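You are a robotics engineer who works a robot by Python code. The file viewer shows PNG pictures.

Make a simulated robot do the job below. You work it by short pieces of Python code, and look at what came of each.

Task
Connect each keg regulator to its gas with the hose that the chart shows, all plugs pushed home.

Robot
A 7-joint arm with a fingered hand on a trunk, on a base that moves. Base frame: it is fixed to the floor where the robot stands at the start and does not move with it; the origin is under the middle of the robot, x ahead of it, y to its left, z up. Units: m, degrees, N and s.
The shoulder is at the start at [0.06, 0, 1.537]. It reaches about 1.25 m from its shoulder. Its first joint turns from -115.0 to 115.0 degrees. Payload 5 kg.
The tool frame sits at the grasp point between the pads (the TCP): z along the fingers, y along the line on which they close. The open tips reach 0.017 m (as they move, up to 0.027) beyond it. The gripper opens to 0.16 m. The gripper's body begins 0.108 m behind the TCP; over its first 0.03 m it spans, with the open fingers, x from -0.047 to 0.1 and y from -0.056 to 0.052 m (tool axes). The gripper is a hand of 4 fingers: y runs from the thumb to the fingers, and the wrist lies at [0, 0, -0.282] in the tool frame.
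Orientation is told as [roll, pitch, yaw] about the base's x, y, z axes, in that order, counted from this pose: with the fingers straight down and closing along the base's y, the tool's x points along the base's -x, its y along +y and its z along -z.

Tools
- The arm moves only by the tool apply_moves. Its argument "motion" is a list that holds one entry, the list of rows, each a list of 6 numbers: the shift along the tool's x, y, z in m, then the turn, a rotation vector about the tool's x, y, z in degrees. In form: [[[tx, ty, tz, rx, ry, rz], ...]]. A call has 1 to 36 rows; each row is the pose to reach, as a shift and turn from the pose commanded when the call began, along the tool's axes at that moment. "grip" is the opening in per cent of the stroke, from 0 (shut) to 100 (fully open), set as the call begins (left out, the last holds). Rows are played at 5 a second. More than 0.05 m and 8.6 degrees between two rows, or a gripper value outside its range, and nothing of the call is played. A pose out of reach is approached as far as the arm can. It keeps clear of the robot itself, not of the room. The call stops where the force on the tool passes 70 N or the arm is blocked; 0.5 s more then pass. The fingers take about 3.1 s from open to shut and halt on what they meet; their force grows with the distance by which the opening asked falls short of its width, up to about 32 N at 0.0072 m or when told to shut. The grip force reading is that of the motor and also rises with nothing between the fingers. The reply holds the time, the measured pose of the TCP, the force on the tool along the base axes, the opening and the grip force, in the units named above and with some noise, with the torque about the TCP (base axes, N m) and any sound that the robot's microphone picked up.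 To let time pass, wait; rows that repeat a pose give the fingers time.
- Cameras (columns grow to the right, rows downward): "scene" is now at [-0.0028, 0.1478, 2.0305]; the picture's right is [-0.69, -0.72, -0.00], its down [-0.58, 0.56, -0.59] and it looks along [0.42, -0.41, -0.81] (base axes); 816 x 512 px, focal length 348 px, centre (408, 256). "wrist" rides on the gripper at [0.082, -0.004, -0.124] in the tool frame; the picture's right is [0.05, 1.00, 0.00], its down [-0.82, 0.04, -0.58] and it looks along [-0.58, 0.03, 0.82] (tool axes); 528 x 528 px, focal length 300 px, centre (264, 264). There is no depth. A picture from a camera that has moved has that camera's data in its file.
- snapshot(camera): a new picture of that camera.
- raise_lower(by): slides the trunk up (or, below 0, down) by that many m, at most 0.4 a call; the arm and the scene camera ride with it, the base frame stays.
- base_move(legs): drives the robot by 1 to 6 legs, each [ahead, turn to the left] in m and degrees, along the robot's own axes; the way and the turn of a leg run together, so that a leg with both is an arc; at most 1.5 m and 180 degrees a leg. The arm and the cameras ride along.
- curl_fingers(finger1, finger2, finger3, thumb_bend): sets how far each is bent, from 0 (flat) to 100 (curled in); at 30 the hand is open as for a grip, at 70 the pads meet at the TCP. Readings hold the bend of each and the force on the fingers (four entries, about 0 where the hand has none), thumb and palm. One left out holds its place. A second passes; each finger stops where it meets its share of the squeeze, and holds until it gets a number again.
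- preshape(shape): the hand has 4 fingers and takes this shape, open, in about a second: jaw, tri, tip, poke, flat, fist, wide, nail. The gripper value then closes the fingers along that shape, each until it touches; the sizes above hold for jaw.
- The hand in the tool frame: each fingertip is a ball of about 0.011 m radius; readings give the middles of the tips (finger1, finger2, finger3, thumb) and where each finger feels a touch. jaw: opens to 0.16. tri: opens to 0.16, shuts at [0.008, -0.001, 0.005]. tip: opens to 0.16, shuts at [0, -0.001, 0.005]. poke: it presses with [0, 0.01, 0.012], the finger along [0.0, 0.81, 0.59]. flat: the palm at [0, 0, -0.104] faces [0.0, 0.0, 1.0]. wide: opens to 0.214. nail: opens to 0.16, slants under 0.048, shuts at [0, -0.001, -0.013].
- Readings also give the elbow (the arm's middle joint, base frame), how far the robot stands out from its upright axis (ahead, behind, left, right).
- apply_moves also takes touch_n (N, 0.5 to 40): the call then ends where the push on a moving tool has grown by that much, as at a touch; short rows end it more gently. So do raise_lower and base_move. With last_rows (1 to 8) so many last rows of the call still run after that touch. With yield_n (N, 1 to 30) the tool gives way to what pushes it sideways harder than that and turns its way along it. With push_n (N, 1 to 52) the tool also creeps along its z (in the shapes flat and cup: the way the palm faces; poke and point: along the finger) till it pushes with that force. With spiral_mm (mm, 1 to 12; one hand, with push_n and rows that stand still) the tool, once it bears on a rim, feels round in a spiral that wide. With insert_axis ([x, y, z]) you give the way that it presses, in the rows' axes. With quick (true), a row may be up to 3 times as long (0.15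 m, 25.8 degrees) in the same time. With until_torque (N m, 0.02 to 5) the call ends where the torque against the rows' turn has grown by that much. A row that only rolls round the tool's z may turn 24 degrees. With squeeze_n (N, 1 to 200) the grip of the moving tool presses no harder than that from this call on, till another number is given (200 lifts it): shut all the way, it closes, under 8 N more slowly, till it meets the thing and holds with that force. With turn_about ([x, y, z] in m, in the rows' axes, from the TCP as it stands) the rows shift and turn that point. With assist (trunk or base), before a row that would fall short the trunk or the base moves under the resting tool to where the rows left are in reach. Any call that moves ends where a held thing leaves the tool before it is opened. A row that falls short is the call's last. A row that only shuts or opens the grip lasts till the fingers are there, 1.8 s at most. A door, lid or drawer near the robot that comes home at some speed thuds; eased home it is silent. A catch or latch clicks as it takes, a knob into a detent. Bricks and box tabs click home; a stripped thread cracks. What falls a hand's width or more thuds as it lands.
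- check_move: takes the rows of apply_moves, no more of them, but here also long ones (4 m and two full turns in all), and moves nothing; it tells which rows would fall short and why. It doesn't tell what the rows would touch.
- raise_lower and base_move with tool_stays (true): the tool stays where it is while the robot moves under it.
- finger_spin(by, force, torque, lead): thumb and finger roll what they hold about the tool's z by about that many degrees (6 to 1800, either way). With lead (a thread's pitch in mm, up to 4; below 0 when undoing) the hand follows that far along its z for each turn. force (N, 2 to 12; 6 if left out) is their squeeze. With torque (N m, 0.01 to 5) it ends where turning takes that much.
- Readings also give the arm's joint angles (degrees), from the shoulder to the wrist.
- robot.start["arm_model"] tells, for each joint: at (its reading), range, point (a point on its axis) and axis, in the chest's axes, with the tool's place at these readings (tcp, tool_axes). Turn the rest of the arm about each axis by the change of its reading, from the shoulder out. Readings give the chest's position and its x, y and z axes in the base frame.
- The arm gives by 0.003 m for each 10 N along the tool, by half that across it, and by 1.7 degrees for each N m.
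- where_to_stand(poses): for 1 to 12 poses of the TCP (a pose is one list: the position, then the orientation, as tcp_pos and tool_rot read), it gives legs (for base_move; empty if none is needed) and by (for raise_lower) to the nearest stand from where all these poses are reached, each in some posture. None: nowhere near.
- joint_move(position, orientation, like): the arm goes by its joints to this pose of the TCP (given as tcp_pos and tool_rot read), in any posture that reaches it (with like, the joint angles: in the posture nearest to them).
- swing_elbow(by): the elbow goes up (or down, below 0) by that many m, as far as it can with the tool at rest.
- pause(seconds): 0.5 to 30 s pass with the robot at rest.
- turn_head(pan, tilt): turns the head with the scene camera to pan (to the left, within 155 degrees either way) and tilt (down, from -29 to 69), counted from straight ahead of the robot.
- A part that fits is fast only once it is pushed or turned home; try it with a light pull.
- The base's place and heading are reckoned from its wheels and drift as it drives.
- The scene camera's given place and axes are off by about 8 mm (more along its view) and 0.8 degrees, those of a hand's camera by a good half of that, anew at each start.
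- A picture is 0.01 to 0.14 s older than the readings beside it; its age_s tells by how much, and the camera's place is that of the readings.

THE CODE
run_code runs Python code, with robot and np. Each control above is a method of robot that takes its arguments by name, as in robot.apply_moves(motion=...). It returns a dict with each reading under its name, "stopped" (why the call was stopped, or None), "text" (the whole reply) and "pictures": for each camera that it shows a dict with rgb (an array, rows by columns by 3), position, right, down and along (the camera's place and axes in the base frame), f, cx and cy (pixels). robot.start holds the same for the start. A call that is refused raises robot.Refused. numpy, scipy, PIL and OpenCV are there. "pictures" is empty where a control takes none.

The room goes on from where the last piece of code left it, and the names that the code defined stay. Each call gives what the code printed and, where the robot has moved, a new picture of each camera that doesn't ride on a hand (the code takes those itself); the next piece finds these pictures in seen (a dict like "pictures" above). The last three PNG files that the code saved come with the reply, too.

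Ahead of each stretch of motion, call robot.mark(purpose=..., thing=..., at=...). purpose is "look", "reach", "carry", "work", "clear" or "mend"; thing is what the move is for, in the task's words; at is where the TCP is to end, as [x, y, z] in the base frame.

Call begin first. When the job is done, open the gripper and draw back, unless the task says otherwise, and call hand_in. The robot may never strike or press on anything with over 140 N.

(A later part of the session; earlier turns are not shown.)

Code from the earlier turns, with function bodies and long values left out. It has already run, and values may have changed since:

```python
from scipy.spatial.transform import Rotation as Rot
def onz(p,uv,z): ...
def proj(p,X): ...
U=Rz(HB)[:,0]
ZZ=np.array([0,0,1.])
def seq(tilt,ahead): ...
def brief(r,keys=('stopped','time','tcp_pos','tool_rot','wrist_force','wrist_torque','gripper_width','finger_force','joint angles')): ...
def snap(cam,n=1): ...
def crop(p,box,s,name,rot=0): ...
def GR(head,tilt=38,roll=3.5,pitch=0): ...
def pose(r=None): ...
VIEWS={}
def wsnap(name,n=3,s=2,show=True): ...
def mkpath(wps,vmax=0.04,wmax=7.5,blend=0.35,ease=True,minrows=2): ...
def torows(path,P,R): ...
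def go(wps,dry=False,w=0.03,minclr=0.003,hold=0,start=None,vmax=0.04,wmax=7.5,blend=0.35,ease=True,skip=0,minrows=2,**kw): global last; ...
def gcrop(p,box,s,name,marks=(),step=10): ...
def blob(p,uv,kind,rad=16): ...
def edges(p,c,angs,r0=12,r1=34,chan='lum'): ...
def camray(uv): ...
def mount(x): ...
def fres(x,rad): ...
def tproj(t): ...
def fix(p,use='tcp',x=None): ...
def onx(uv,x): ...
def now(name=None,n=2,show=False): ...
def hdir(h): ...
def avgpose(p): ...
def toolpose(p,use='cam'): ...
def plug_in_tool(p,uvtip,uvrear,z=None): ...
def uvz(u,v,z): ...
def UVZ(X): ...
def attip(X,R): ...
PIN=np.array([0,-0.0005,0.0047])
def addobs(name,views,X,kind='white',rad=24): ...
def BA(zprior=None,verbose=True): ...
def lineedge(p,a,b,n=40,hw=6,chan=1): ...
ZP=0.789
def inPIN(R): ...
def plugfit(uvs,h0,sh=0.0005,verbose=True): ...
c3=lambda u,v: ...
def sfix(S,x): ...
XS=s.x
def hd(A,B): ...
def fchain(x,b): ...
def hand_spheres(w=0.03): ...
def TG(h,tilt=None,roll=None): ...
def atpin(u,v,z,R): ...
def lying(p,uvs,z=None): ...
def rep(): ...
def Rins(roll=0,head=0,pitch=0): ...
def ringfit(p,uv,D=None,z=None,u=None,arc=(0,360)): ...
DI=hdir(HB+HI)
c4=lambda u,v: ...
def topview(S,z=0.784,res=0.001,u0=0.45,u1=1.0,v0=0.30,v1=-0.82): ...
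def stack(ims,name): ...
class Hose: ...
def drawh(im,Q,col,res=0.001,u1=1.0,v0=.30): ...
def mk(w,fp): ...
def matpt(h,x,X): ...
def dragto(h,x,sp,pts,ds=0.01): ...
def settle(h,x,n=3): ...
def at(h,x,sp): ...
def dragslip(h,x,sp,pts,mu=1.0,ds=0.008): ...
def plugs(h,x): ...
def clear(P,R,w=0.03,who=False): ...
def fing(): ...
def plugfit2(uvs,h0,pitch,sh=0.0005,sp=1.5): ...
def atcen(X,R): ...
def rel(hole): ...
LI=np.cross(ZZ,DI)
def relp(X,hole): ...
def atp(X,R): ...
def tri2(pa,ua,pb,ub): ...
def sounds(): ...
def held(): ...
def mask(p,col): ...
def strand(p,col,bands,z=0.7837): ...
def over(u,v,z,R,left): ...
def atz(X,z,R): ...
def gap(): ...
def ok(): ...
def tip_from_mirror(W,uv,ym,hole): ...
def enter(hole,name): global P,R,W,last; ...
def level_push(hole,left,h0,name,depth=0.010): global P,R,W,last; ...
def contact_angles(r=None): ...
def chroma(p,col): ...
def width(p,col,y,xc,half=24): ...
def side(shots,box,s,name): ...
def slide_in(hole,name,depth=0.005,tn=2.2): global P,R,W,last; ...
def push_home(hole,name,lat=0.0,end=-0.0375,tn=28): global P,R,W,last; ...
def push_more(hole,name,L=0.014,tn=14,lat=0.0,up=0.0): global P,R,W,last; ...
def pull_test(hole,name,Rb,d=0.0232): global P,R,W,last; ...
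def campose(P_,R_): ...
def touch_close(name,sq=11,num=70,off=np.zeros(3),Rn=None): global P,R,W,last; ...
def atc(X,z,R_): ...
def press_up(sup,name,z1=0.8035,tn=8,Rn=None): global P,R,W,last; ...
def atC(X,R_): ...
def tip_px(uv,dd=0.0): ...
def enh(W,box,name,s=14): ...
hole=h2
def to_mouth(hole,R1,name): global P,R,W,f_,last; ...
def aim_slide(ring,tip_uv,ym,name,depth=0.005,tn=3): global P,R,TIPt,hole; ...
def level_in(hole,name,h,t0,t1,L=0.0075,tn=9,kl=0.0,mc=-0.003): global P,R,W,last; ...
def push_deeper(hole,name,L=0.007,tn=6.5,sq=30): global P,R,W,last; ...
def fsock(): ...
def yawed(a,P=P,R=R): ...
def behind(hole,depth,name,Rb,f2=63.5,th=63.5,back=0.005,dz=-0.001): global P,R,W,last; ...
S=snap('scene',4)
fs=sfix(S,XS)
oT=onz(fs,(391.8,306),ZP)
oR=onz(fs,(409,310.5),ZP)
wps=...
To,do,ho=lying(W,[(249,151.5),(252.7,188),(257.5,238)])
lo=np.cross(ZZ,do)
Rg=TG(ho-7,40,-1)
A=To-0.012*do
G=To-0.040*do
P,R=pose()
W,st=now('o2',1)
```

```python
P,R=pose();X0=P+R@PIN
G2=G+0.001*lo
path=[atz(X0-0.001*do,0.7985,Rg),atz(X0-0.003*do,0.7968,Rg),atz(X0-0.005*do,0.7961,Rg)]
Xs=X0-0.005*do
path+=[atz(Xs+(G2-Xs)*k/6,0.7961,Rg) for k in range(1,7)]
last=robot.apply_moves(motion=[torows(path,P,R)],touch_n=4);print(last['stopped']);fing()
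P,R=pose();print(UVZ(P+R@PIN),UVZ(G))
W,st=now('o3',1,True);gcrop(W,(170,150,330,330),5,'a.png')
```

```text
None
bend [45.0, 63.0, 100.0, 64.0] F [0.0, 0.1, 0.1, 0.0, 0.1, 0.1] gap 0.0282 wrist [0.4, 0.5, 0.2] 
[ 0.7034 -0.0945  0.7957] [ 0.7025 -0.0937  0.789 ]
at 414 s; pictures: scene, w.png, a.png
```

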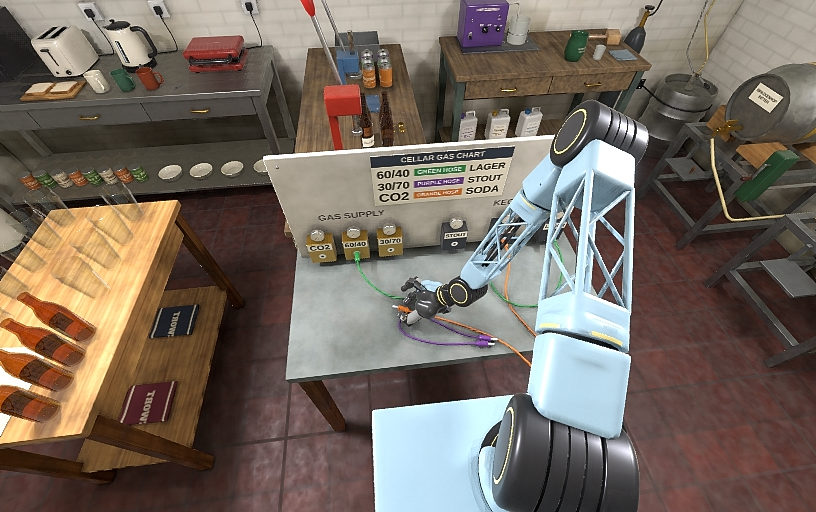

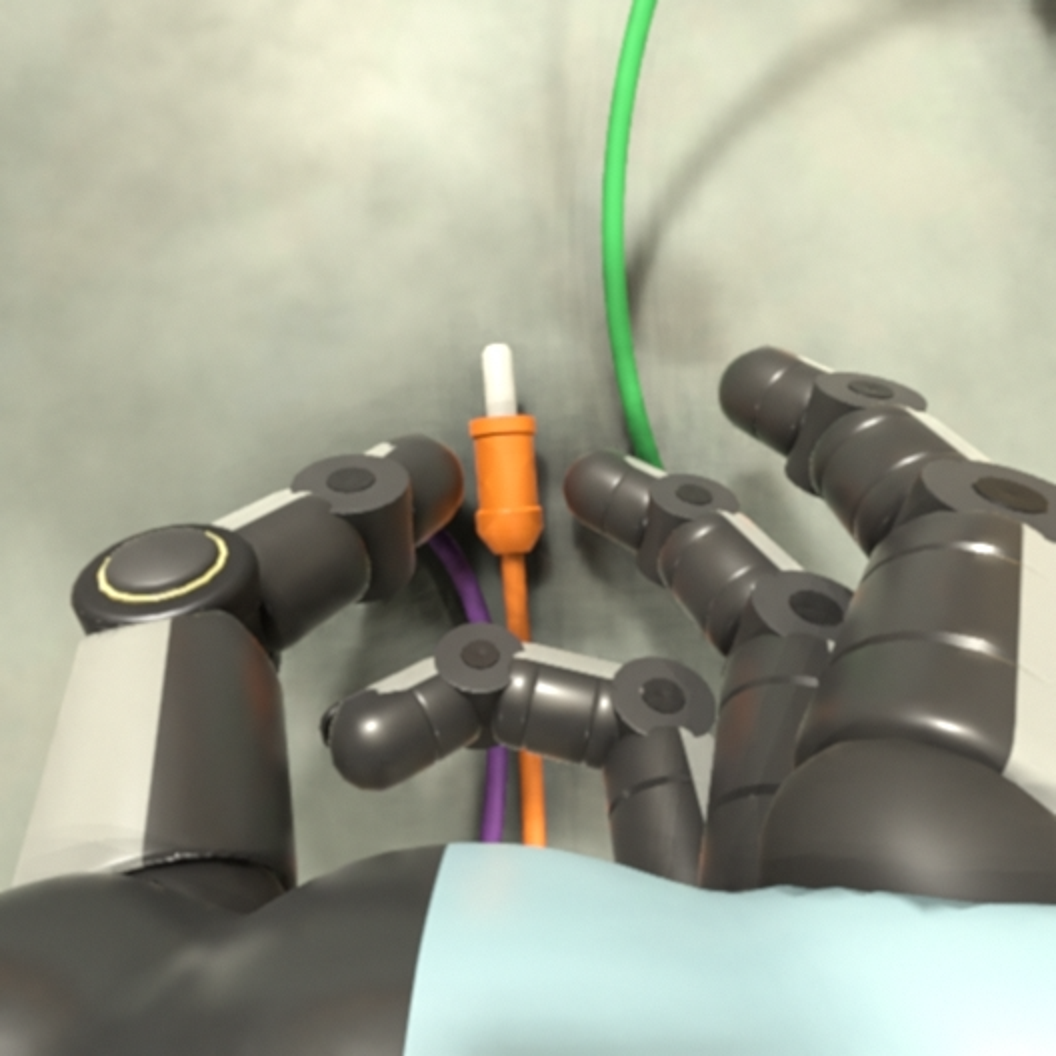

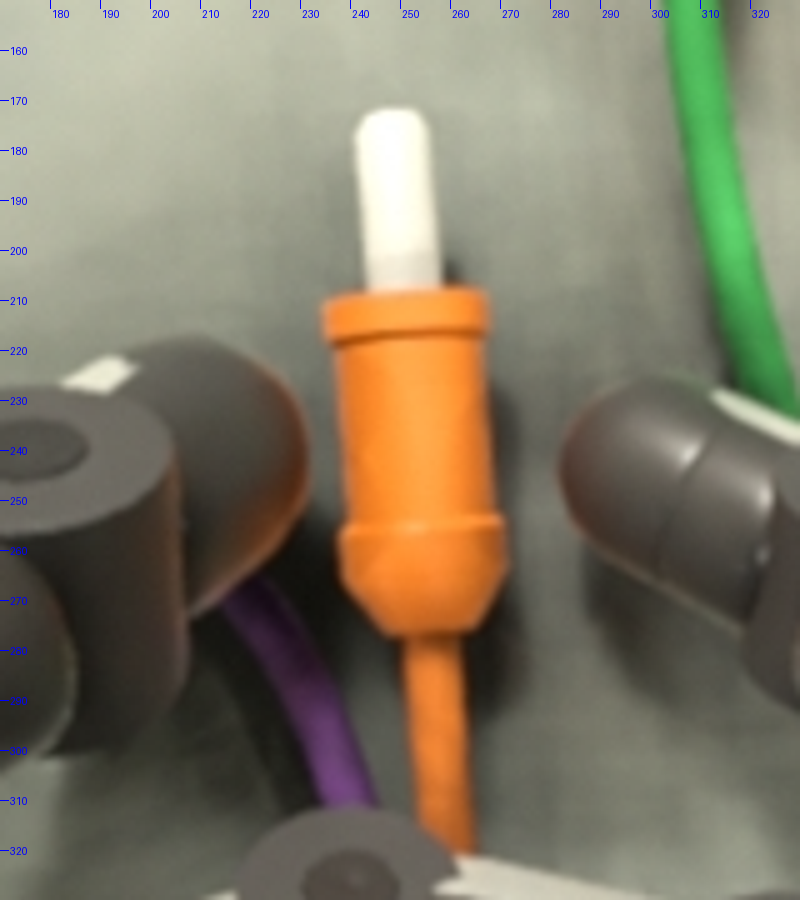

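```python
last=robot.curl_fingers(finger2=70,thumb_bend=70);fing()
P,R=pose();print(UVZ(P+R@PIN),held())
W,st=now('o4',2,True);gcrop(W,(170,150,330,330),5,'a.png');S=snap('scene',3);topview(S).save('t.png')
```

```text
bend [45.0, 64.0, 100.0, 70.0] F [0.1, 11.9, 0.0, 0.0, 7.3, 0.1] gap 0.0126 wrist [-1.3, 1.2, 3.6] 
[ 0.702  -0.0942  0.7961] True
at 415 s; pictures: scene, w.png, a.png, t.png
```

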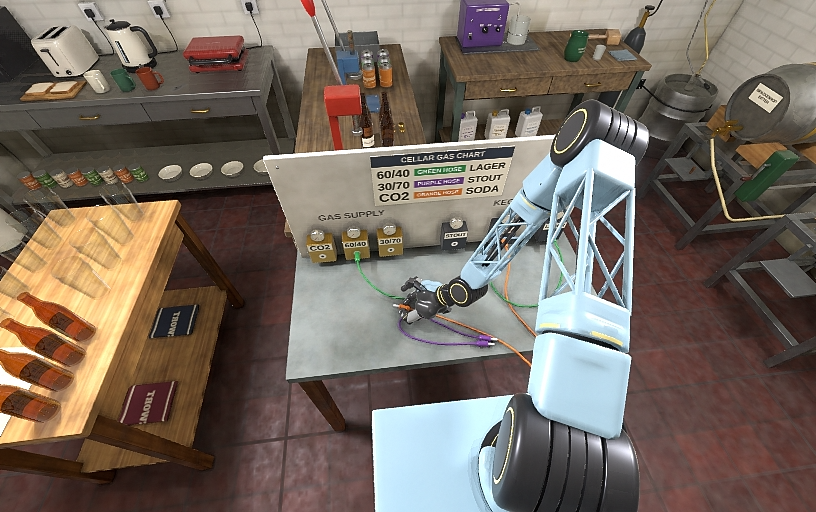

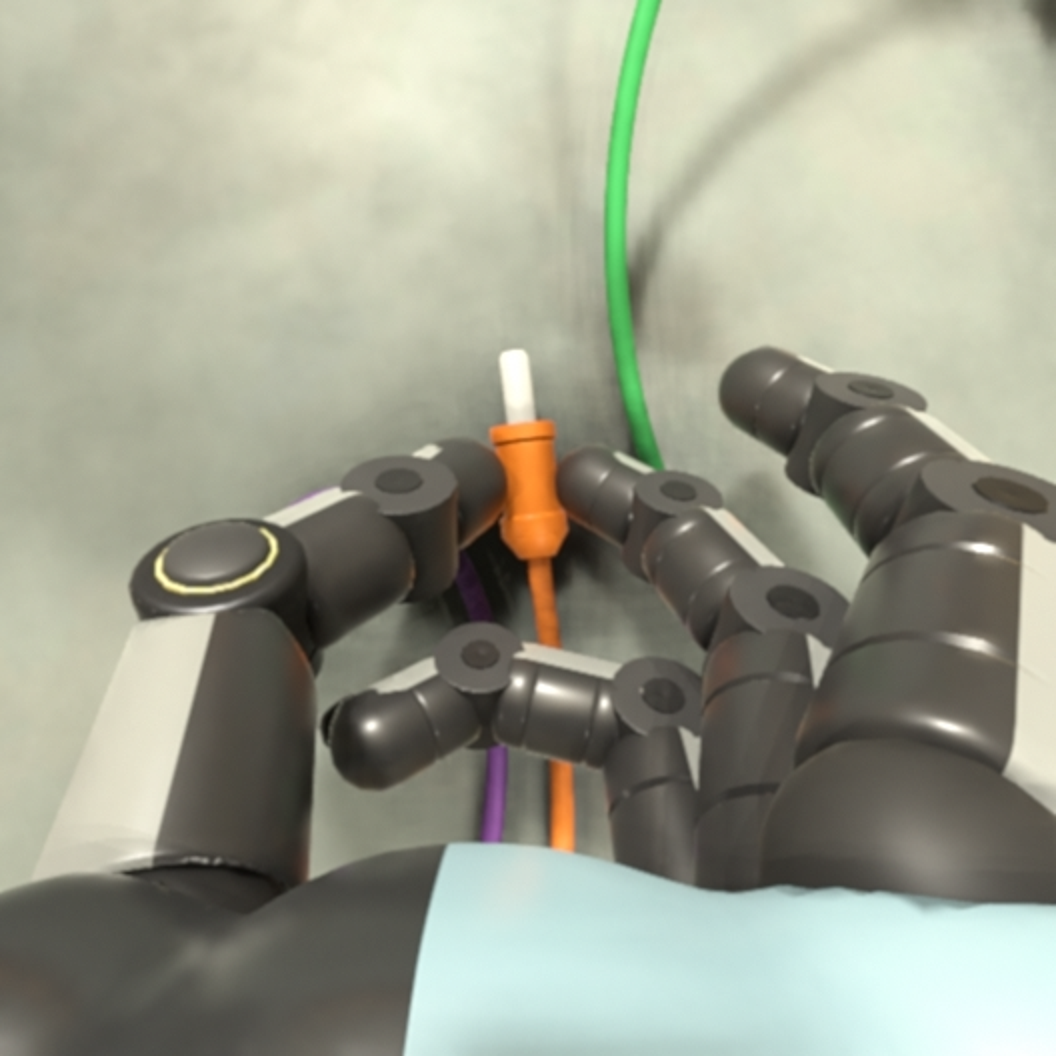

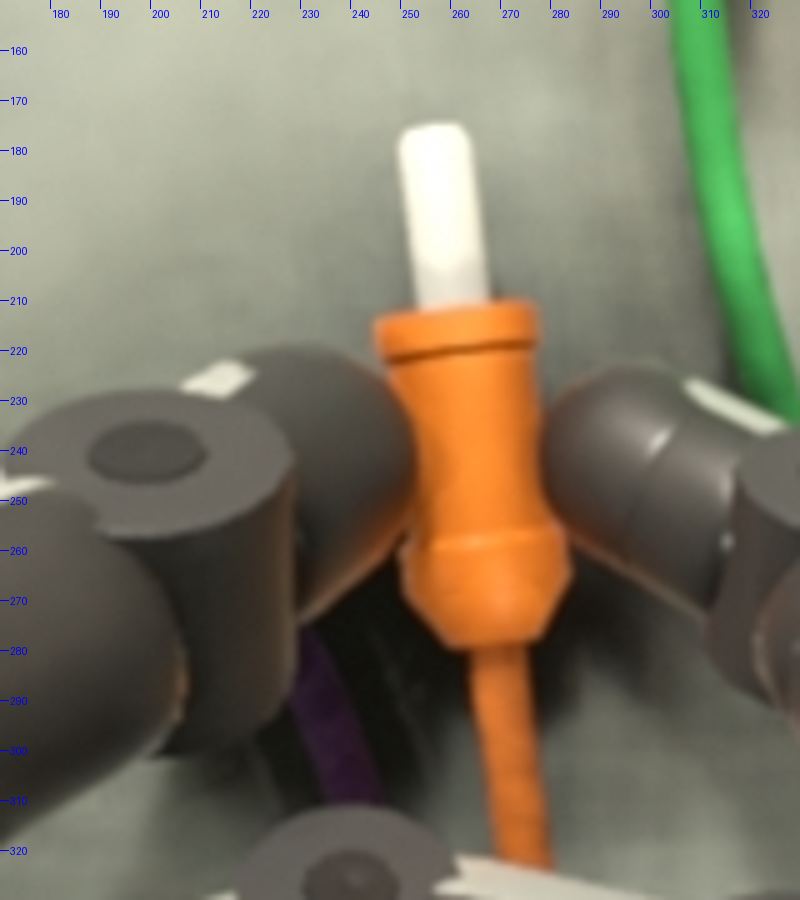

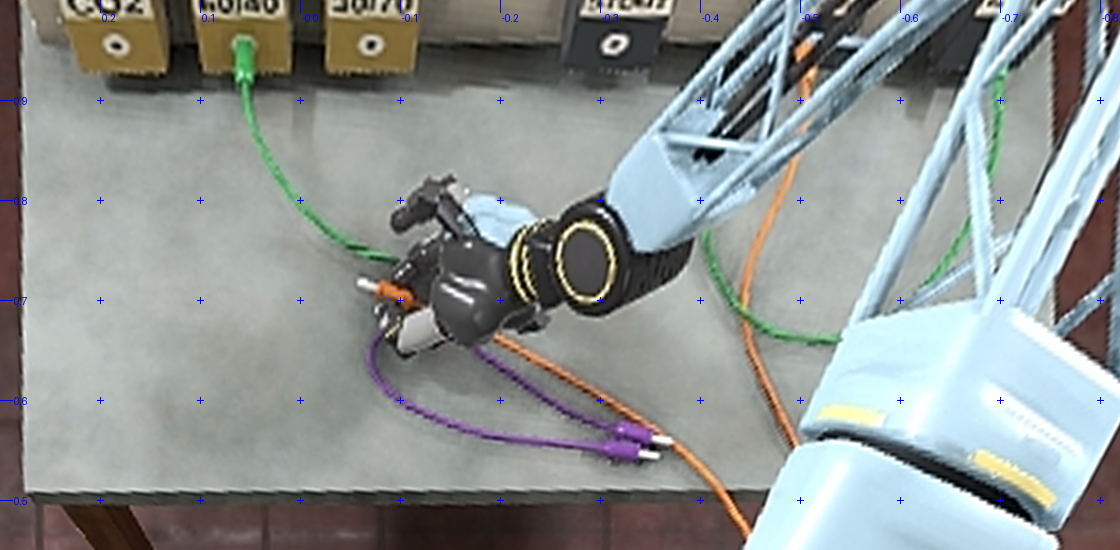

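```python
T2,d2,h2_=lying(W,[(256.5,174.5),(261.7,220),(269.7,279.5)])
P,R=pose();X0=P+R@PIN;f_=fix(W,'avg')
mid=P+R@((np.array(last['fingertips'][1])+np.array(last['fingertips'][3]))/2)
cen=T2+((mid-T2)@d2)*d2;print('behind tip',-(mid-T2)@d2)
sup=onz(f_,(229,279),0.784);D=sup-cen;D[2]=0;print(UVZ(cen),UVZ(sup),D@d2,D@np.cross(ZZ,d2))
def hop_press(D,name,Rn=None,z1=0.792,up=0.8065):
    global last,P,R,W
    P,R=pose();X0=P+R@PIN;Rn=R if Rn is None else Rn
    sl=Rot.from_matrix(R).inv()*Rot.from_matrix(Rn)
    def Rk(k):return (Rot.from_matrix(R)*Rot.from_rotvec(sl.as_rotvec()*k)).as_matrix()
    n=max(3,int(np.ceil(np.linalg.norm(D)/0.011)))
    st=[(0,0.801),(0.08,up-0.001)]+[(0.08+0.92*k/n,up) for k in range(1,n+1)]+[(1,z) for z in (0.803,0.800,0.797,0.7945,z1)]
    path=[atz(X0+D*k,z,Rk(k)) for k,z in st]
    robot.mark(purpose='carry',thing='hose plug, seating it in the fingers',at=[float(x) for x in path[-1][0]])
    last=robot.apply_moves(motion=[torows(path,P,R)]);print(last['stopped']);fing()
    P,R=pose();print(UVZ(P+R@PIN))
    W,_=now(name,1);gcrop(W,(170,150,330,330),5,'a.png')
hop_press(D,'o5')
```

```text
tip [ 0.7182 -0.0593  0.789 ] heading 73.0 len 0.0571
behind tip 0.03798590155334505
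[ 0.7071 -0.0957  0.789 ] [ 0.6818 -0.1041  0.784 ] -0.015488273320379761 0.02172370123679247
stopped in row 10: the held thing left the tool; the commanded pose is now the measured one
bend [45.0, 64.0, 100.0, 70.0] F [0.0, 2.2, 0.0, 0.1, 3.8, 0.0] gap 0.0134 wrist [-0.7, -0.2, 3.0] 
[ 0.6756 -0.102   0.7967]
at 418 s; pictures: scene, a.png
```

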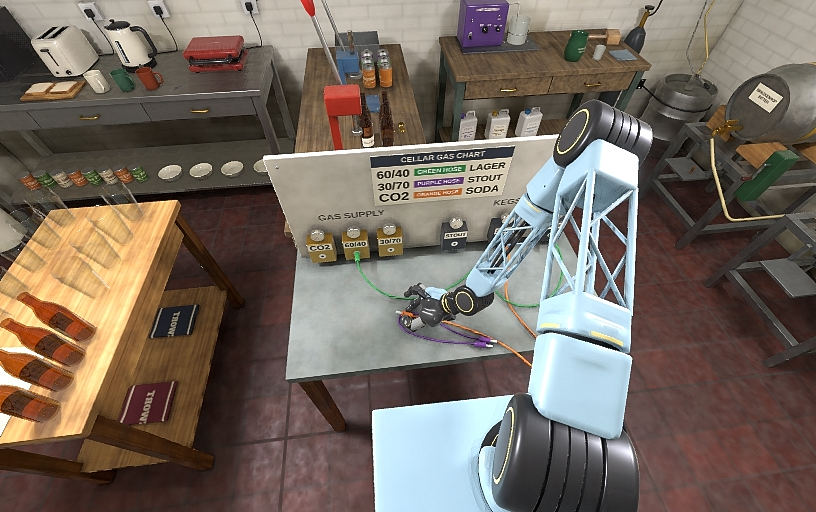

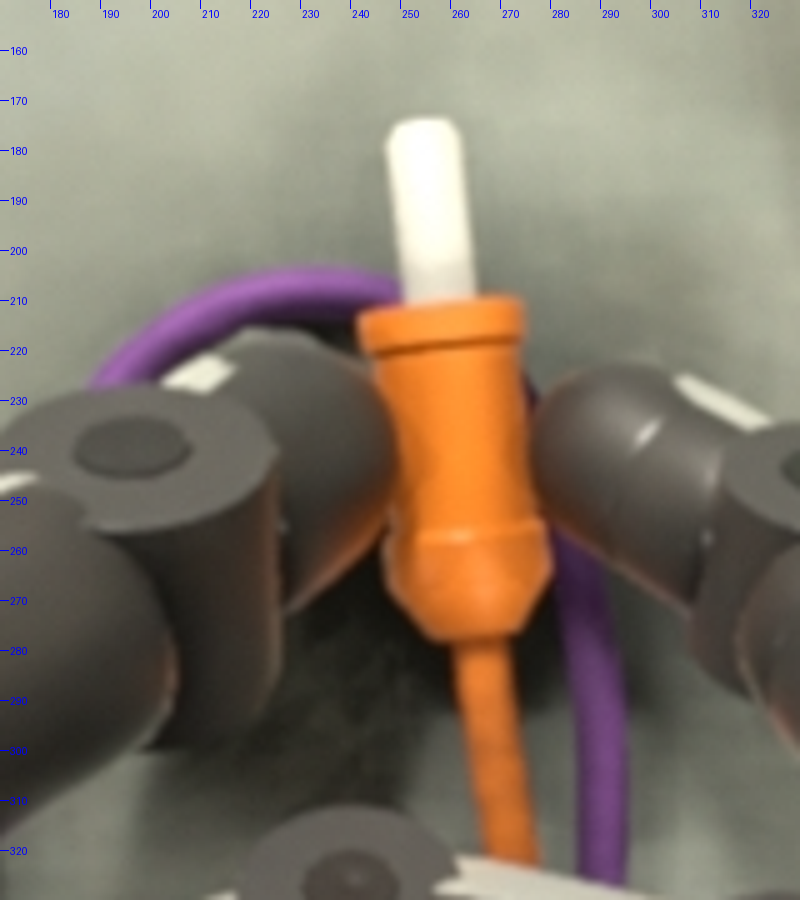

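```python
last=robot.curl_fingers(finger2=70,thumb_bend=70);fing()
W,_=now('o6',2,True);gcrop(W,(170,150,330,330),5,'a.png')
P,R=pose();print(UVZ(P+R@PIN))
Q=strand(VIEWS['o1'],'green',[(60,232,270,345)]);print(Q[::5])
Q=strand(W,'green',[(20,260,300,440)]);print(Q[::5])
S=snap('scene',3);topview(S).save('t.png')
```

```text
bend [45.0, 63.0, 100.0, 70.0] F [0.1, 6.1, 0.1, 0.1, 7.9, 0.0] gap 0.0134 wrist [-2.4, 0.2, 3.8] 
[ 0.6752 -0.1016  0.7967]
[[ 0.7773 -0.0062]
 [ 0.7717 -0.016 ]
 [ 0.7661 -0.0257]
 [ 0.7612 -0.0356]
 [ 0.7576 -0.046 ]
 [ 0.7537 -0.0562]
 [ 0.7501 -0.0664]
 [ 0.7469 -0.0768]
 [ 0.7447 -0.0874]
 [ 0.7428 -0.0982]
 [ 0.7418 -0.1093]
 [ 0.7417 -0.1207]]
[[ 0.7871  0.0026]
 [ 0.7817 -0.0058]
 [ 0.7758 -0.014 ]
 [ 0.771  -0.0225]
 [ 0.7663 -0.031 ]
 [ 0.7623 -0.0396]
 [ 0.7582 -0.0481]
 [ 0.7548 -0.0567]
 [ 0.7514 -0.0653]
 [ 0.7485 -0.074 ]
 [ 0.746  -0.0828]
 [ 0.744  -0.0917]
 [ 0.7412 -0.1002]
 [ 0.7414 -0.1098]
 [ 0.7407 -0.1191]
 [ 0.7412 -0.1287]]
at 419 s; pictures: scene, w.png, a.png, t.png
```

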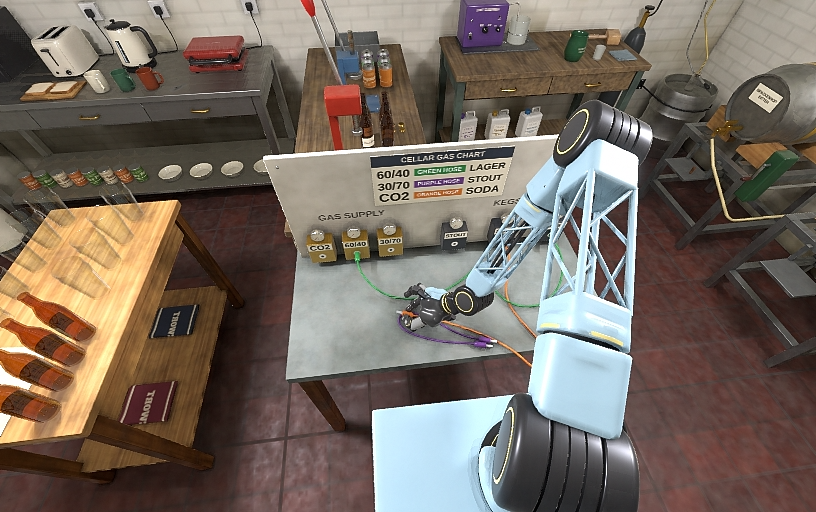

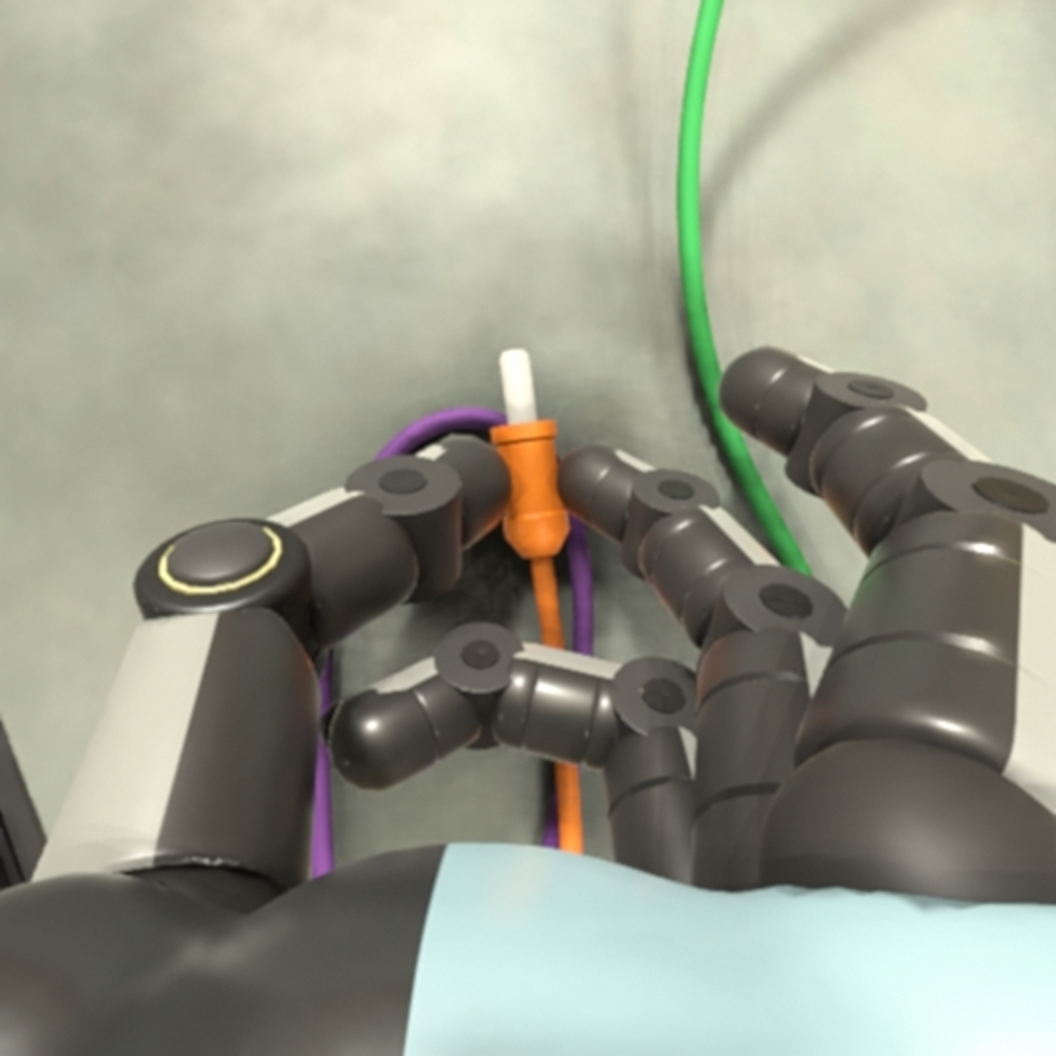

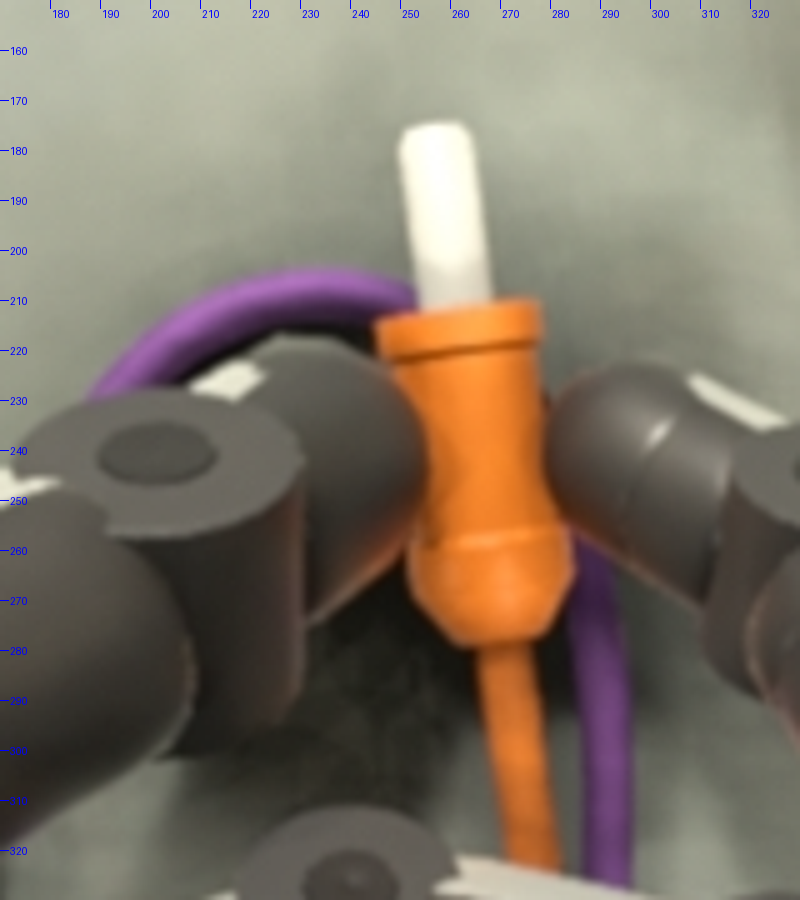

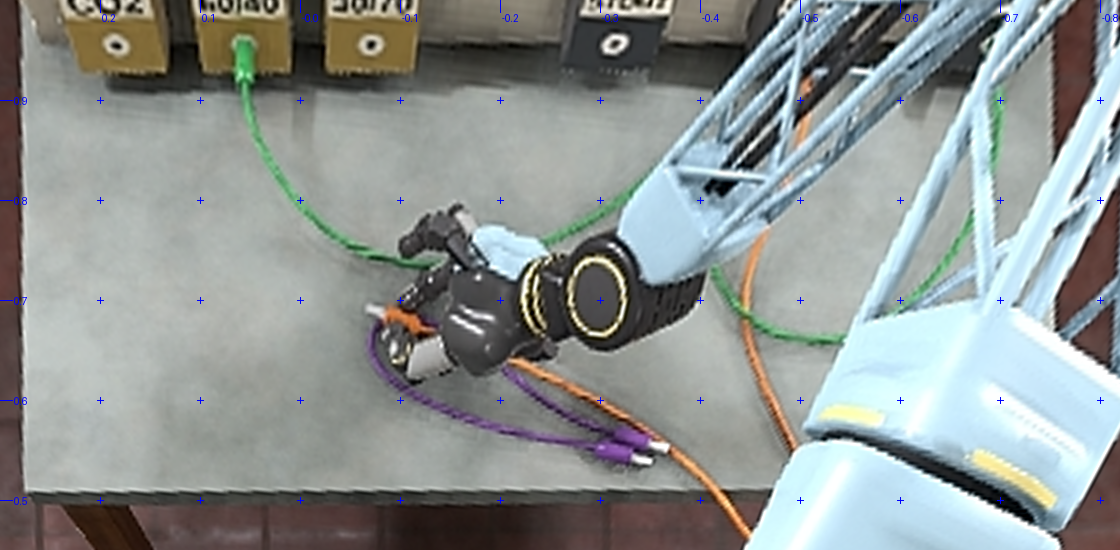

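```python
T2,d2,h2_=lying(W,[(256.7,174.3),(262.3,220),(270.7,279.5)])
P,R=pose();f_=fix(W,'avg')
mid=P+R@((np.array(last['fingertips'][1])+np.array(last['fingertips'][3]))/2)
cen=T2+((mid-T2)@d2)*d2;cen[2]=0.790;CEN=R.T@(cen-P);print(CEN)
hh=62.8-(h2_-60);Rs=TG(hh,40,-1);sup=uvz(0.7412,-0.113,0.790)
robot.mark(purpose='carry',thing='orange hose plug, seating it in the fingers',at=[float(x) for x in atC(sup,Rs)[0]])
go([atC(cen+0.010*ZZ,R),atC((cen+sup)/2+0.0135*ZZ,TG((hh+62.8)/2,40,-1)),atC(sup+0.0105*ZZ,Rs)],start=(P,R),vmax=0.013,wmax=4,w=0.016);fing()
W,_=now('o7',2,True);f_=fix(W,'avg');P,R=pose();print(UVZ(P+R@CEN))
c=P+R@CEN;gcrop(W,(170,150,330,330),5,'a.png',marks=[tuple(proj(f_,np.array([c[0],c[1],0.784])))])
```

```text
tip [ 0.693  -0.0669  0.789 ] heading 73.7 len 0.0579
[-0.0034  0.0067  0.0106]
7 rows, clearance {'table': 0.0089, 'board/blocks': 0.1059}
{'stopped': None, 'time': 420.9, 'tcp_pos': [0.6983, -0.259, 0.8111], 'tool_rot': [-1.6, 40.0, -143.5], 'wrist_force': [-0.1, 0.1, -0.4], 'wrist_torque': [-0.01, 0.04, -0.01], 'gripper_width': 0.0613, 'finger_force': 5.4, 'joint angles': [22.7, 67.3, 20.6, 124.6, -35.2, -31.7, 57.4]}
bend [45.0, 62.0, 100.0, 71.0] F [0.1, 5.7, 0.0, 0.0, 5.9, 0.1] gap 0.0124 wrist [-0.1, 0.1, -0.4] 
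[ 0.744  -0.1131  0.8007]
at 421 s; pictures: scene, w.png, a.png
```

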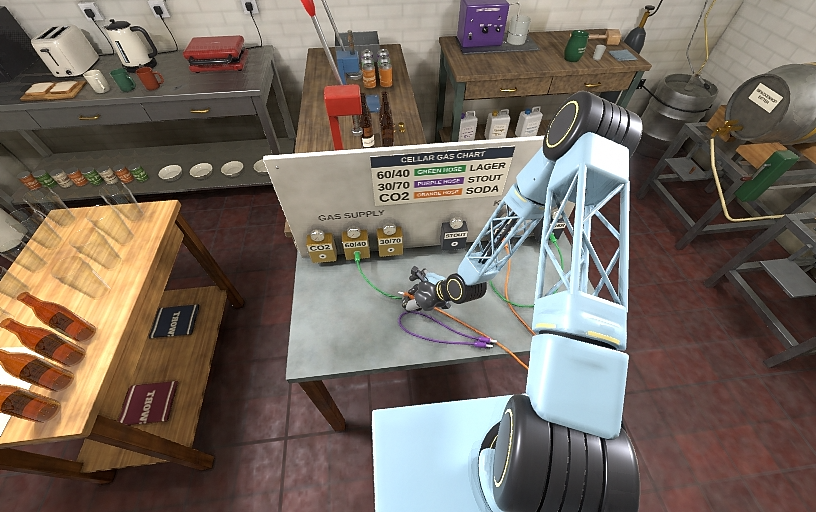

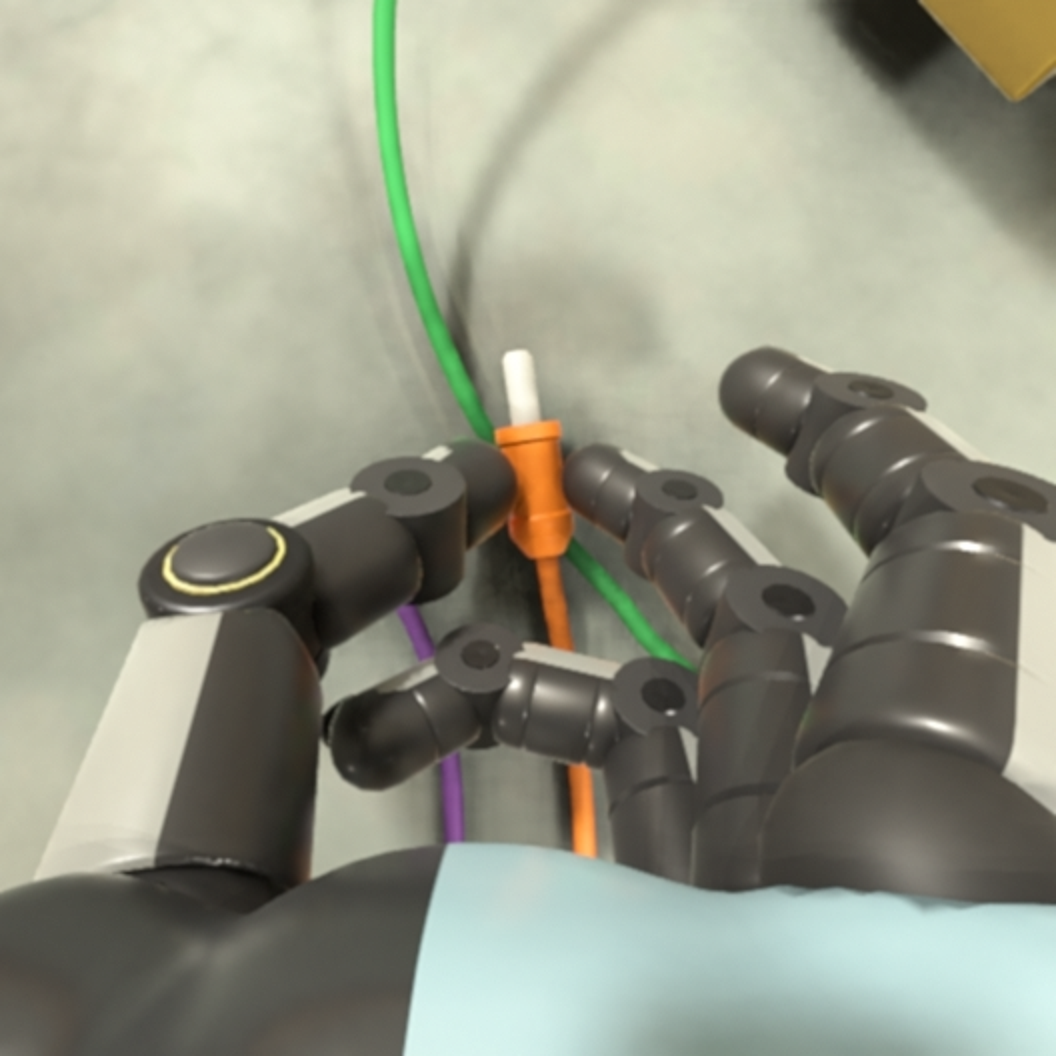

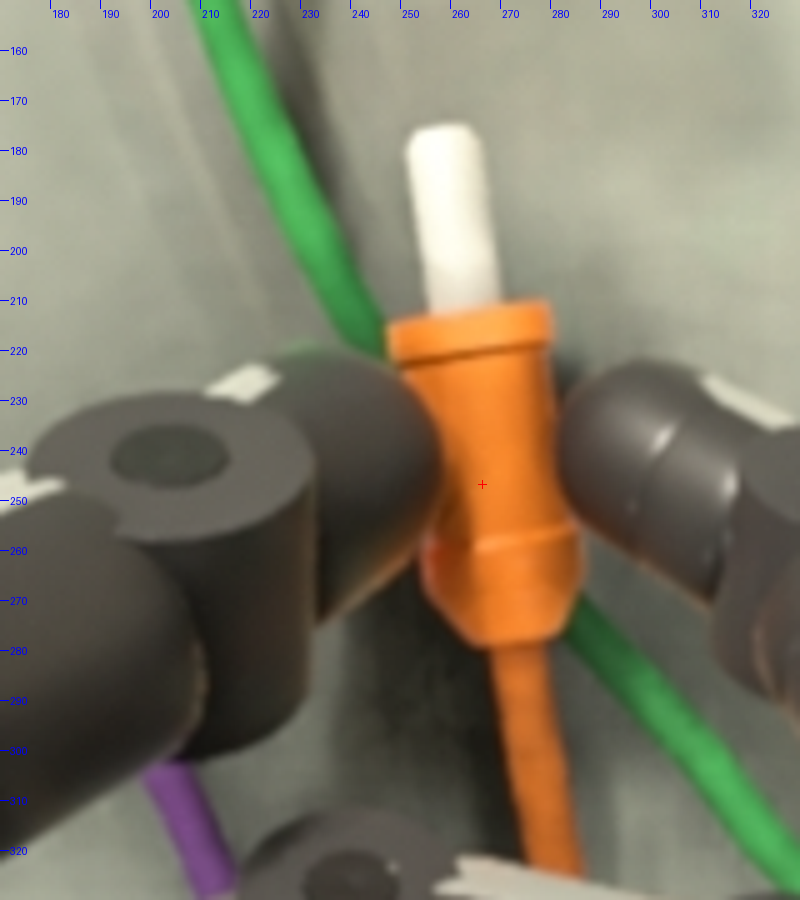

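```python
P,R=pose();X0=P+R@PIN;D=-0.0026*U
st=[(0.7,0.8055),(1,0.803),(1,0.8005),(1,0.798),(1,0.7955),(1,0.7935)]
last=robot.apply_moves(motion=[torows([atz(X0+D*k,z,R) for k,z in st],P,R)]);print(last['stopped']);fing()
P,R=pose();print(UVZ(P+R@PIN))
W,_=now('o8',2);gcrop(W,(170,150,330,330),5,'a.png')
```

```text
stopped in row 6: the held thing left the tool; the commanded pose is now the measured one
bend [45.0, 64.0, 100.0, 70.0] F [0.0, 5.1, 0.0, 0.1, 5.5, 0.1] gap 0.0124 wrist [-1.1, 0.2, 1.6] 
[ 0.7358 -0.1093  0.797 ]
at 423 s; pictures: scene, a.png
```

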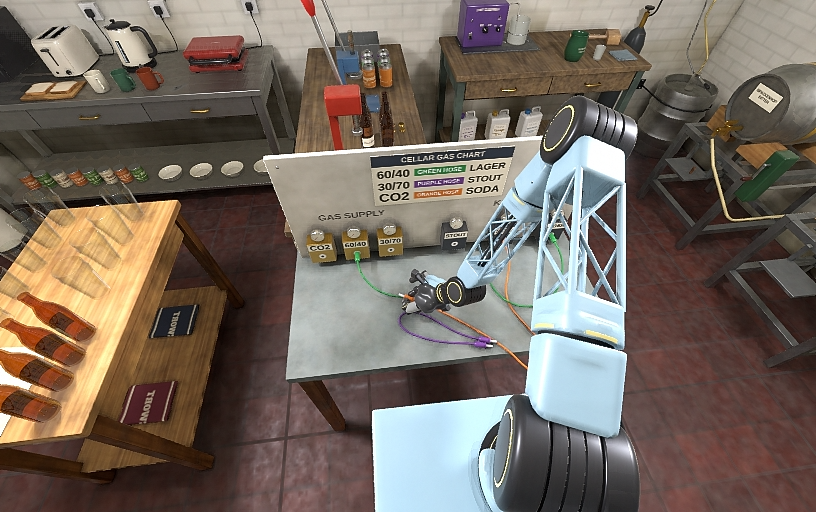

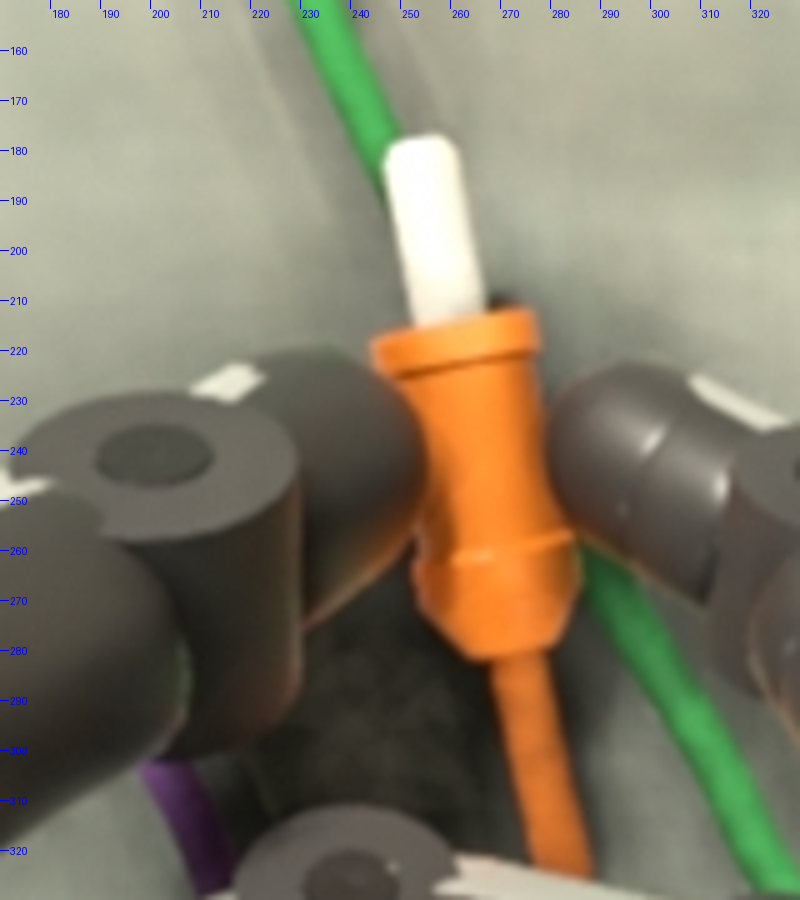

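```python
P,R=pose();c=P+R@CEN;Rs=TG(42,40,-1)
robot.mark(purpose='mend',thing='orange hose plug, laid across the green hose for a deeper grip',at=[float(x) for x in atC(uvz(0.7425,-0.113,0.7955),Rs)[0]])
go([atC(c+0.008*ZZ,R),atC(uvz(0.7425,-0.113,0.7995),Rs)],start=(P,R),vmax=0.006,wmax=3,w=0.016,ease=False);fing()
W,_=now('o9',2);f_=fix(W,'avg');P,R=pose();print(UVZ(P+R@CEN),UVZ(P+R@PIN))
c=P+R@CEN;gcrop(W,(170,150,330,330),5,'a.png',marks=[tuple(proj(f_,np.array([c[0],c[1],0.784])))])
```

```text
4 rows, clearance {'table': 0.0082, 'board/blocks': 0.1052}
{'stopped': None, 'time': 424.5, 'tcp_pos': [0.6984, -0.2573, 0.8108], 'tool_rot': [-1.4, 40.0, -150.5], 'wrist_force': [0.8, -0.8, 1.3], 'wrist_torque': [0.05, 0.01, 0.0], 'gripper_width': 0.063, 'finger_force': 4.8, 'joint angles': [19.9, 67.2, 19.5, 126.7, -26.3, -37.9, 56.9]}
bend [45.0, 63.0, 100.0, 70.0] F [0.0, 5.2, 0.0, 0.0, 5.1, 0.0] gap 0.0129 wrist [0.8, -0.8, 1.3] 
[ 0.7436 -0.1123  0.8004] [ 0.7379 -0.1079  0.8072]
at 425 s; pictures: scene, a.png
```

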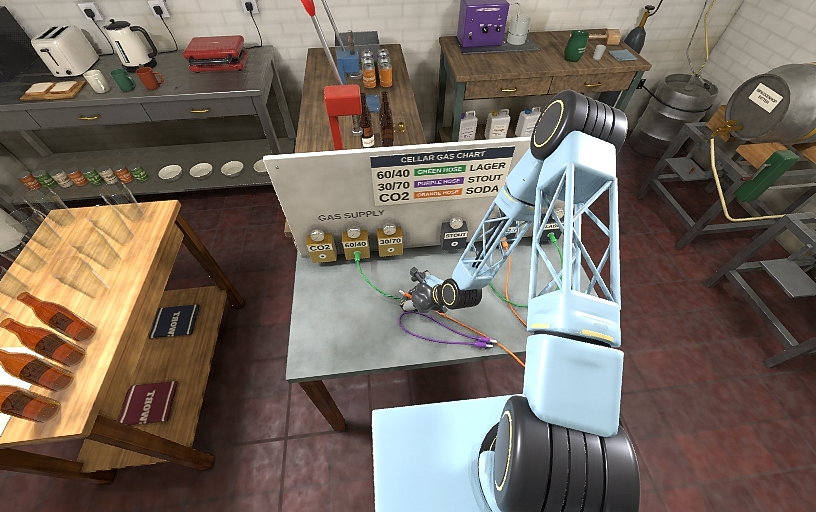

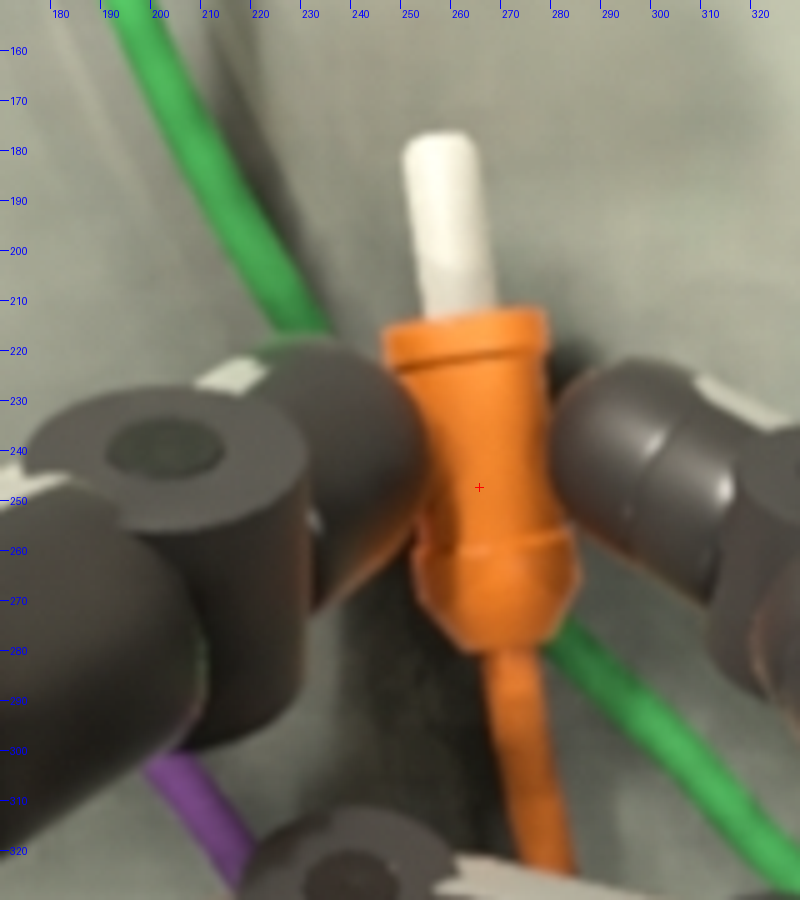

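```python
P,R=pose();X0=P+R@PIN;D=-0.0044*U
last=robot.apply_moves(motion=[torows([atz(X0+D*k,z,R) for k,z in ((0.7,0.806),(1,0.804),(1,0.8022))],P,R)]);print(last['stopped']);fing()
W,_=now('o10',1);f_=fix(W,'avg');P,R=pose();print(UVZ(P+R@CEN),UVZ(P+R@PIN))
c=P+R@CEN;gcrop(W,(170,150,330,330),5,'a.png',marks=[tuple(proj(f_,np.array([c[0],c[1],0.784])))])
```

```text
None
bend [45.0, 63.0, 100.0, 70.0] F [0.1, 5.1, 0.0, 0.1, 5.4, 0.1] gap 0.0129 wrist [-0.9, 0.8, 0.4] 
[ 0.7373 -0.114   0.7947] [ 0.7316 -0.1095  0.8015]
at 426 s; pictures: scene, a.png
```

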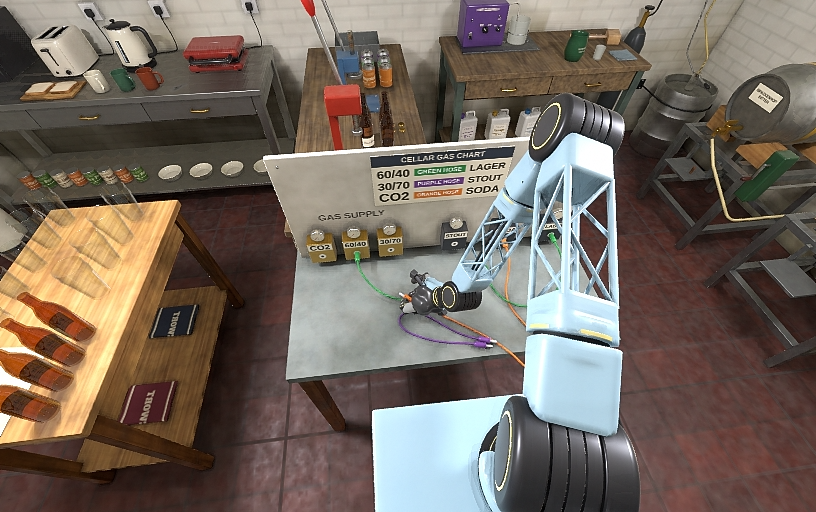

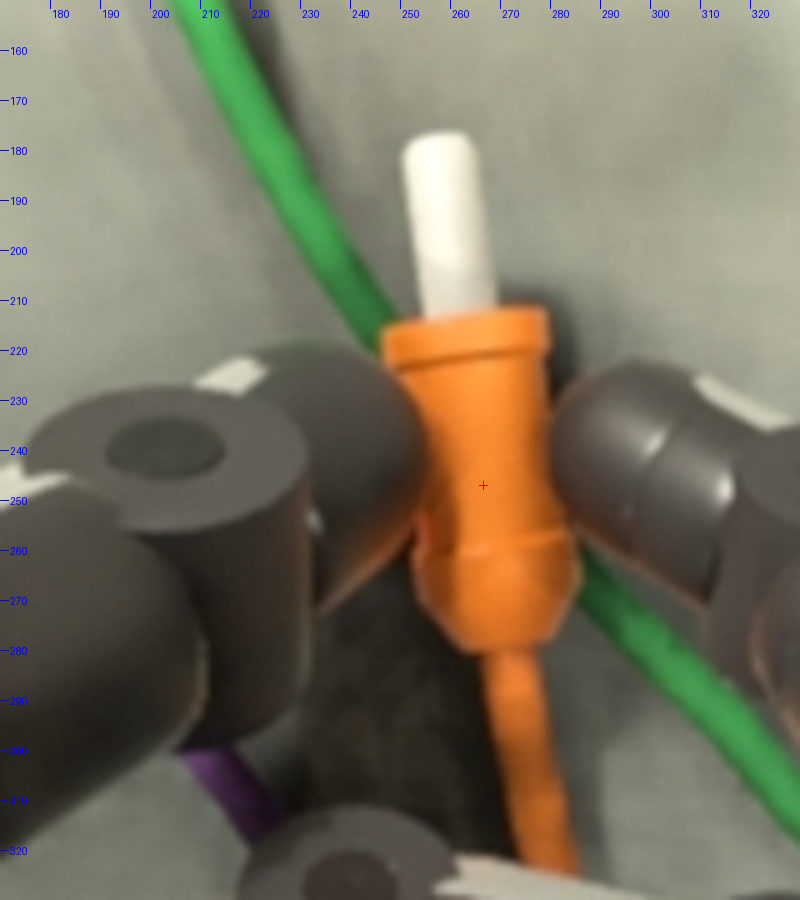

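```python
last=robot.curl_fingers(finger2=61.8,thumb_bend=68);fing()
W,_=now('o11',1);f_=fix(W,'avg');P,R=pose();print(UVZ(P+R@PIN))
gcrop(W,(170,150,330,330),5,'a.png')
```

```text
bend [45.0, 60.0, 100.0, 69.0] F [0.1, 0.1, 0.0, 0.0, 0.1, 0.0] gap 0.0234 wrist [0.3, -0.4, 0.4] 
[ 0.7317 -0.1096  0.8016]
at 427 s; pictures: scene, a.png
```

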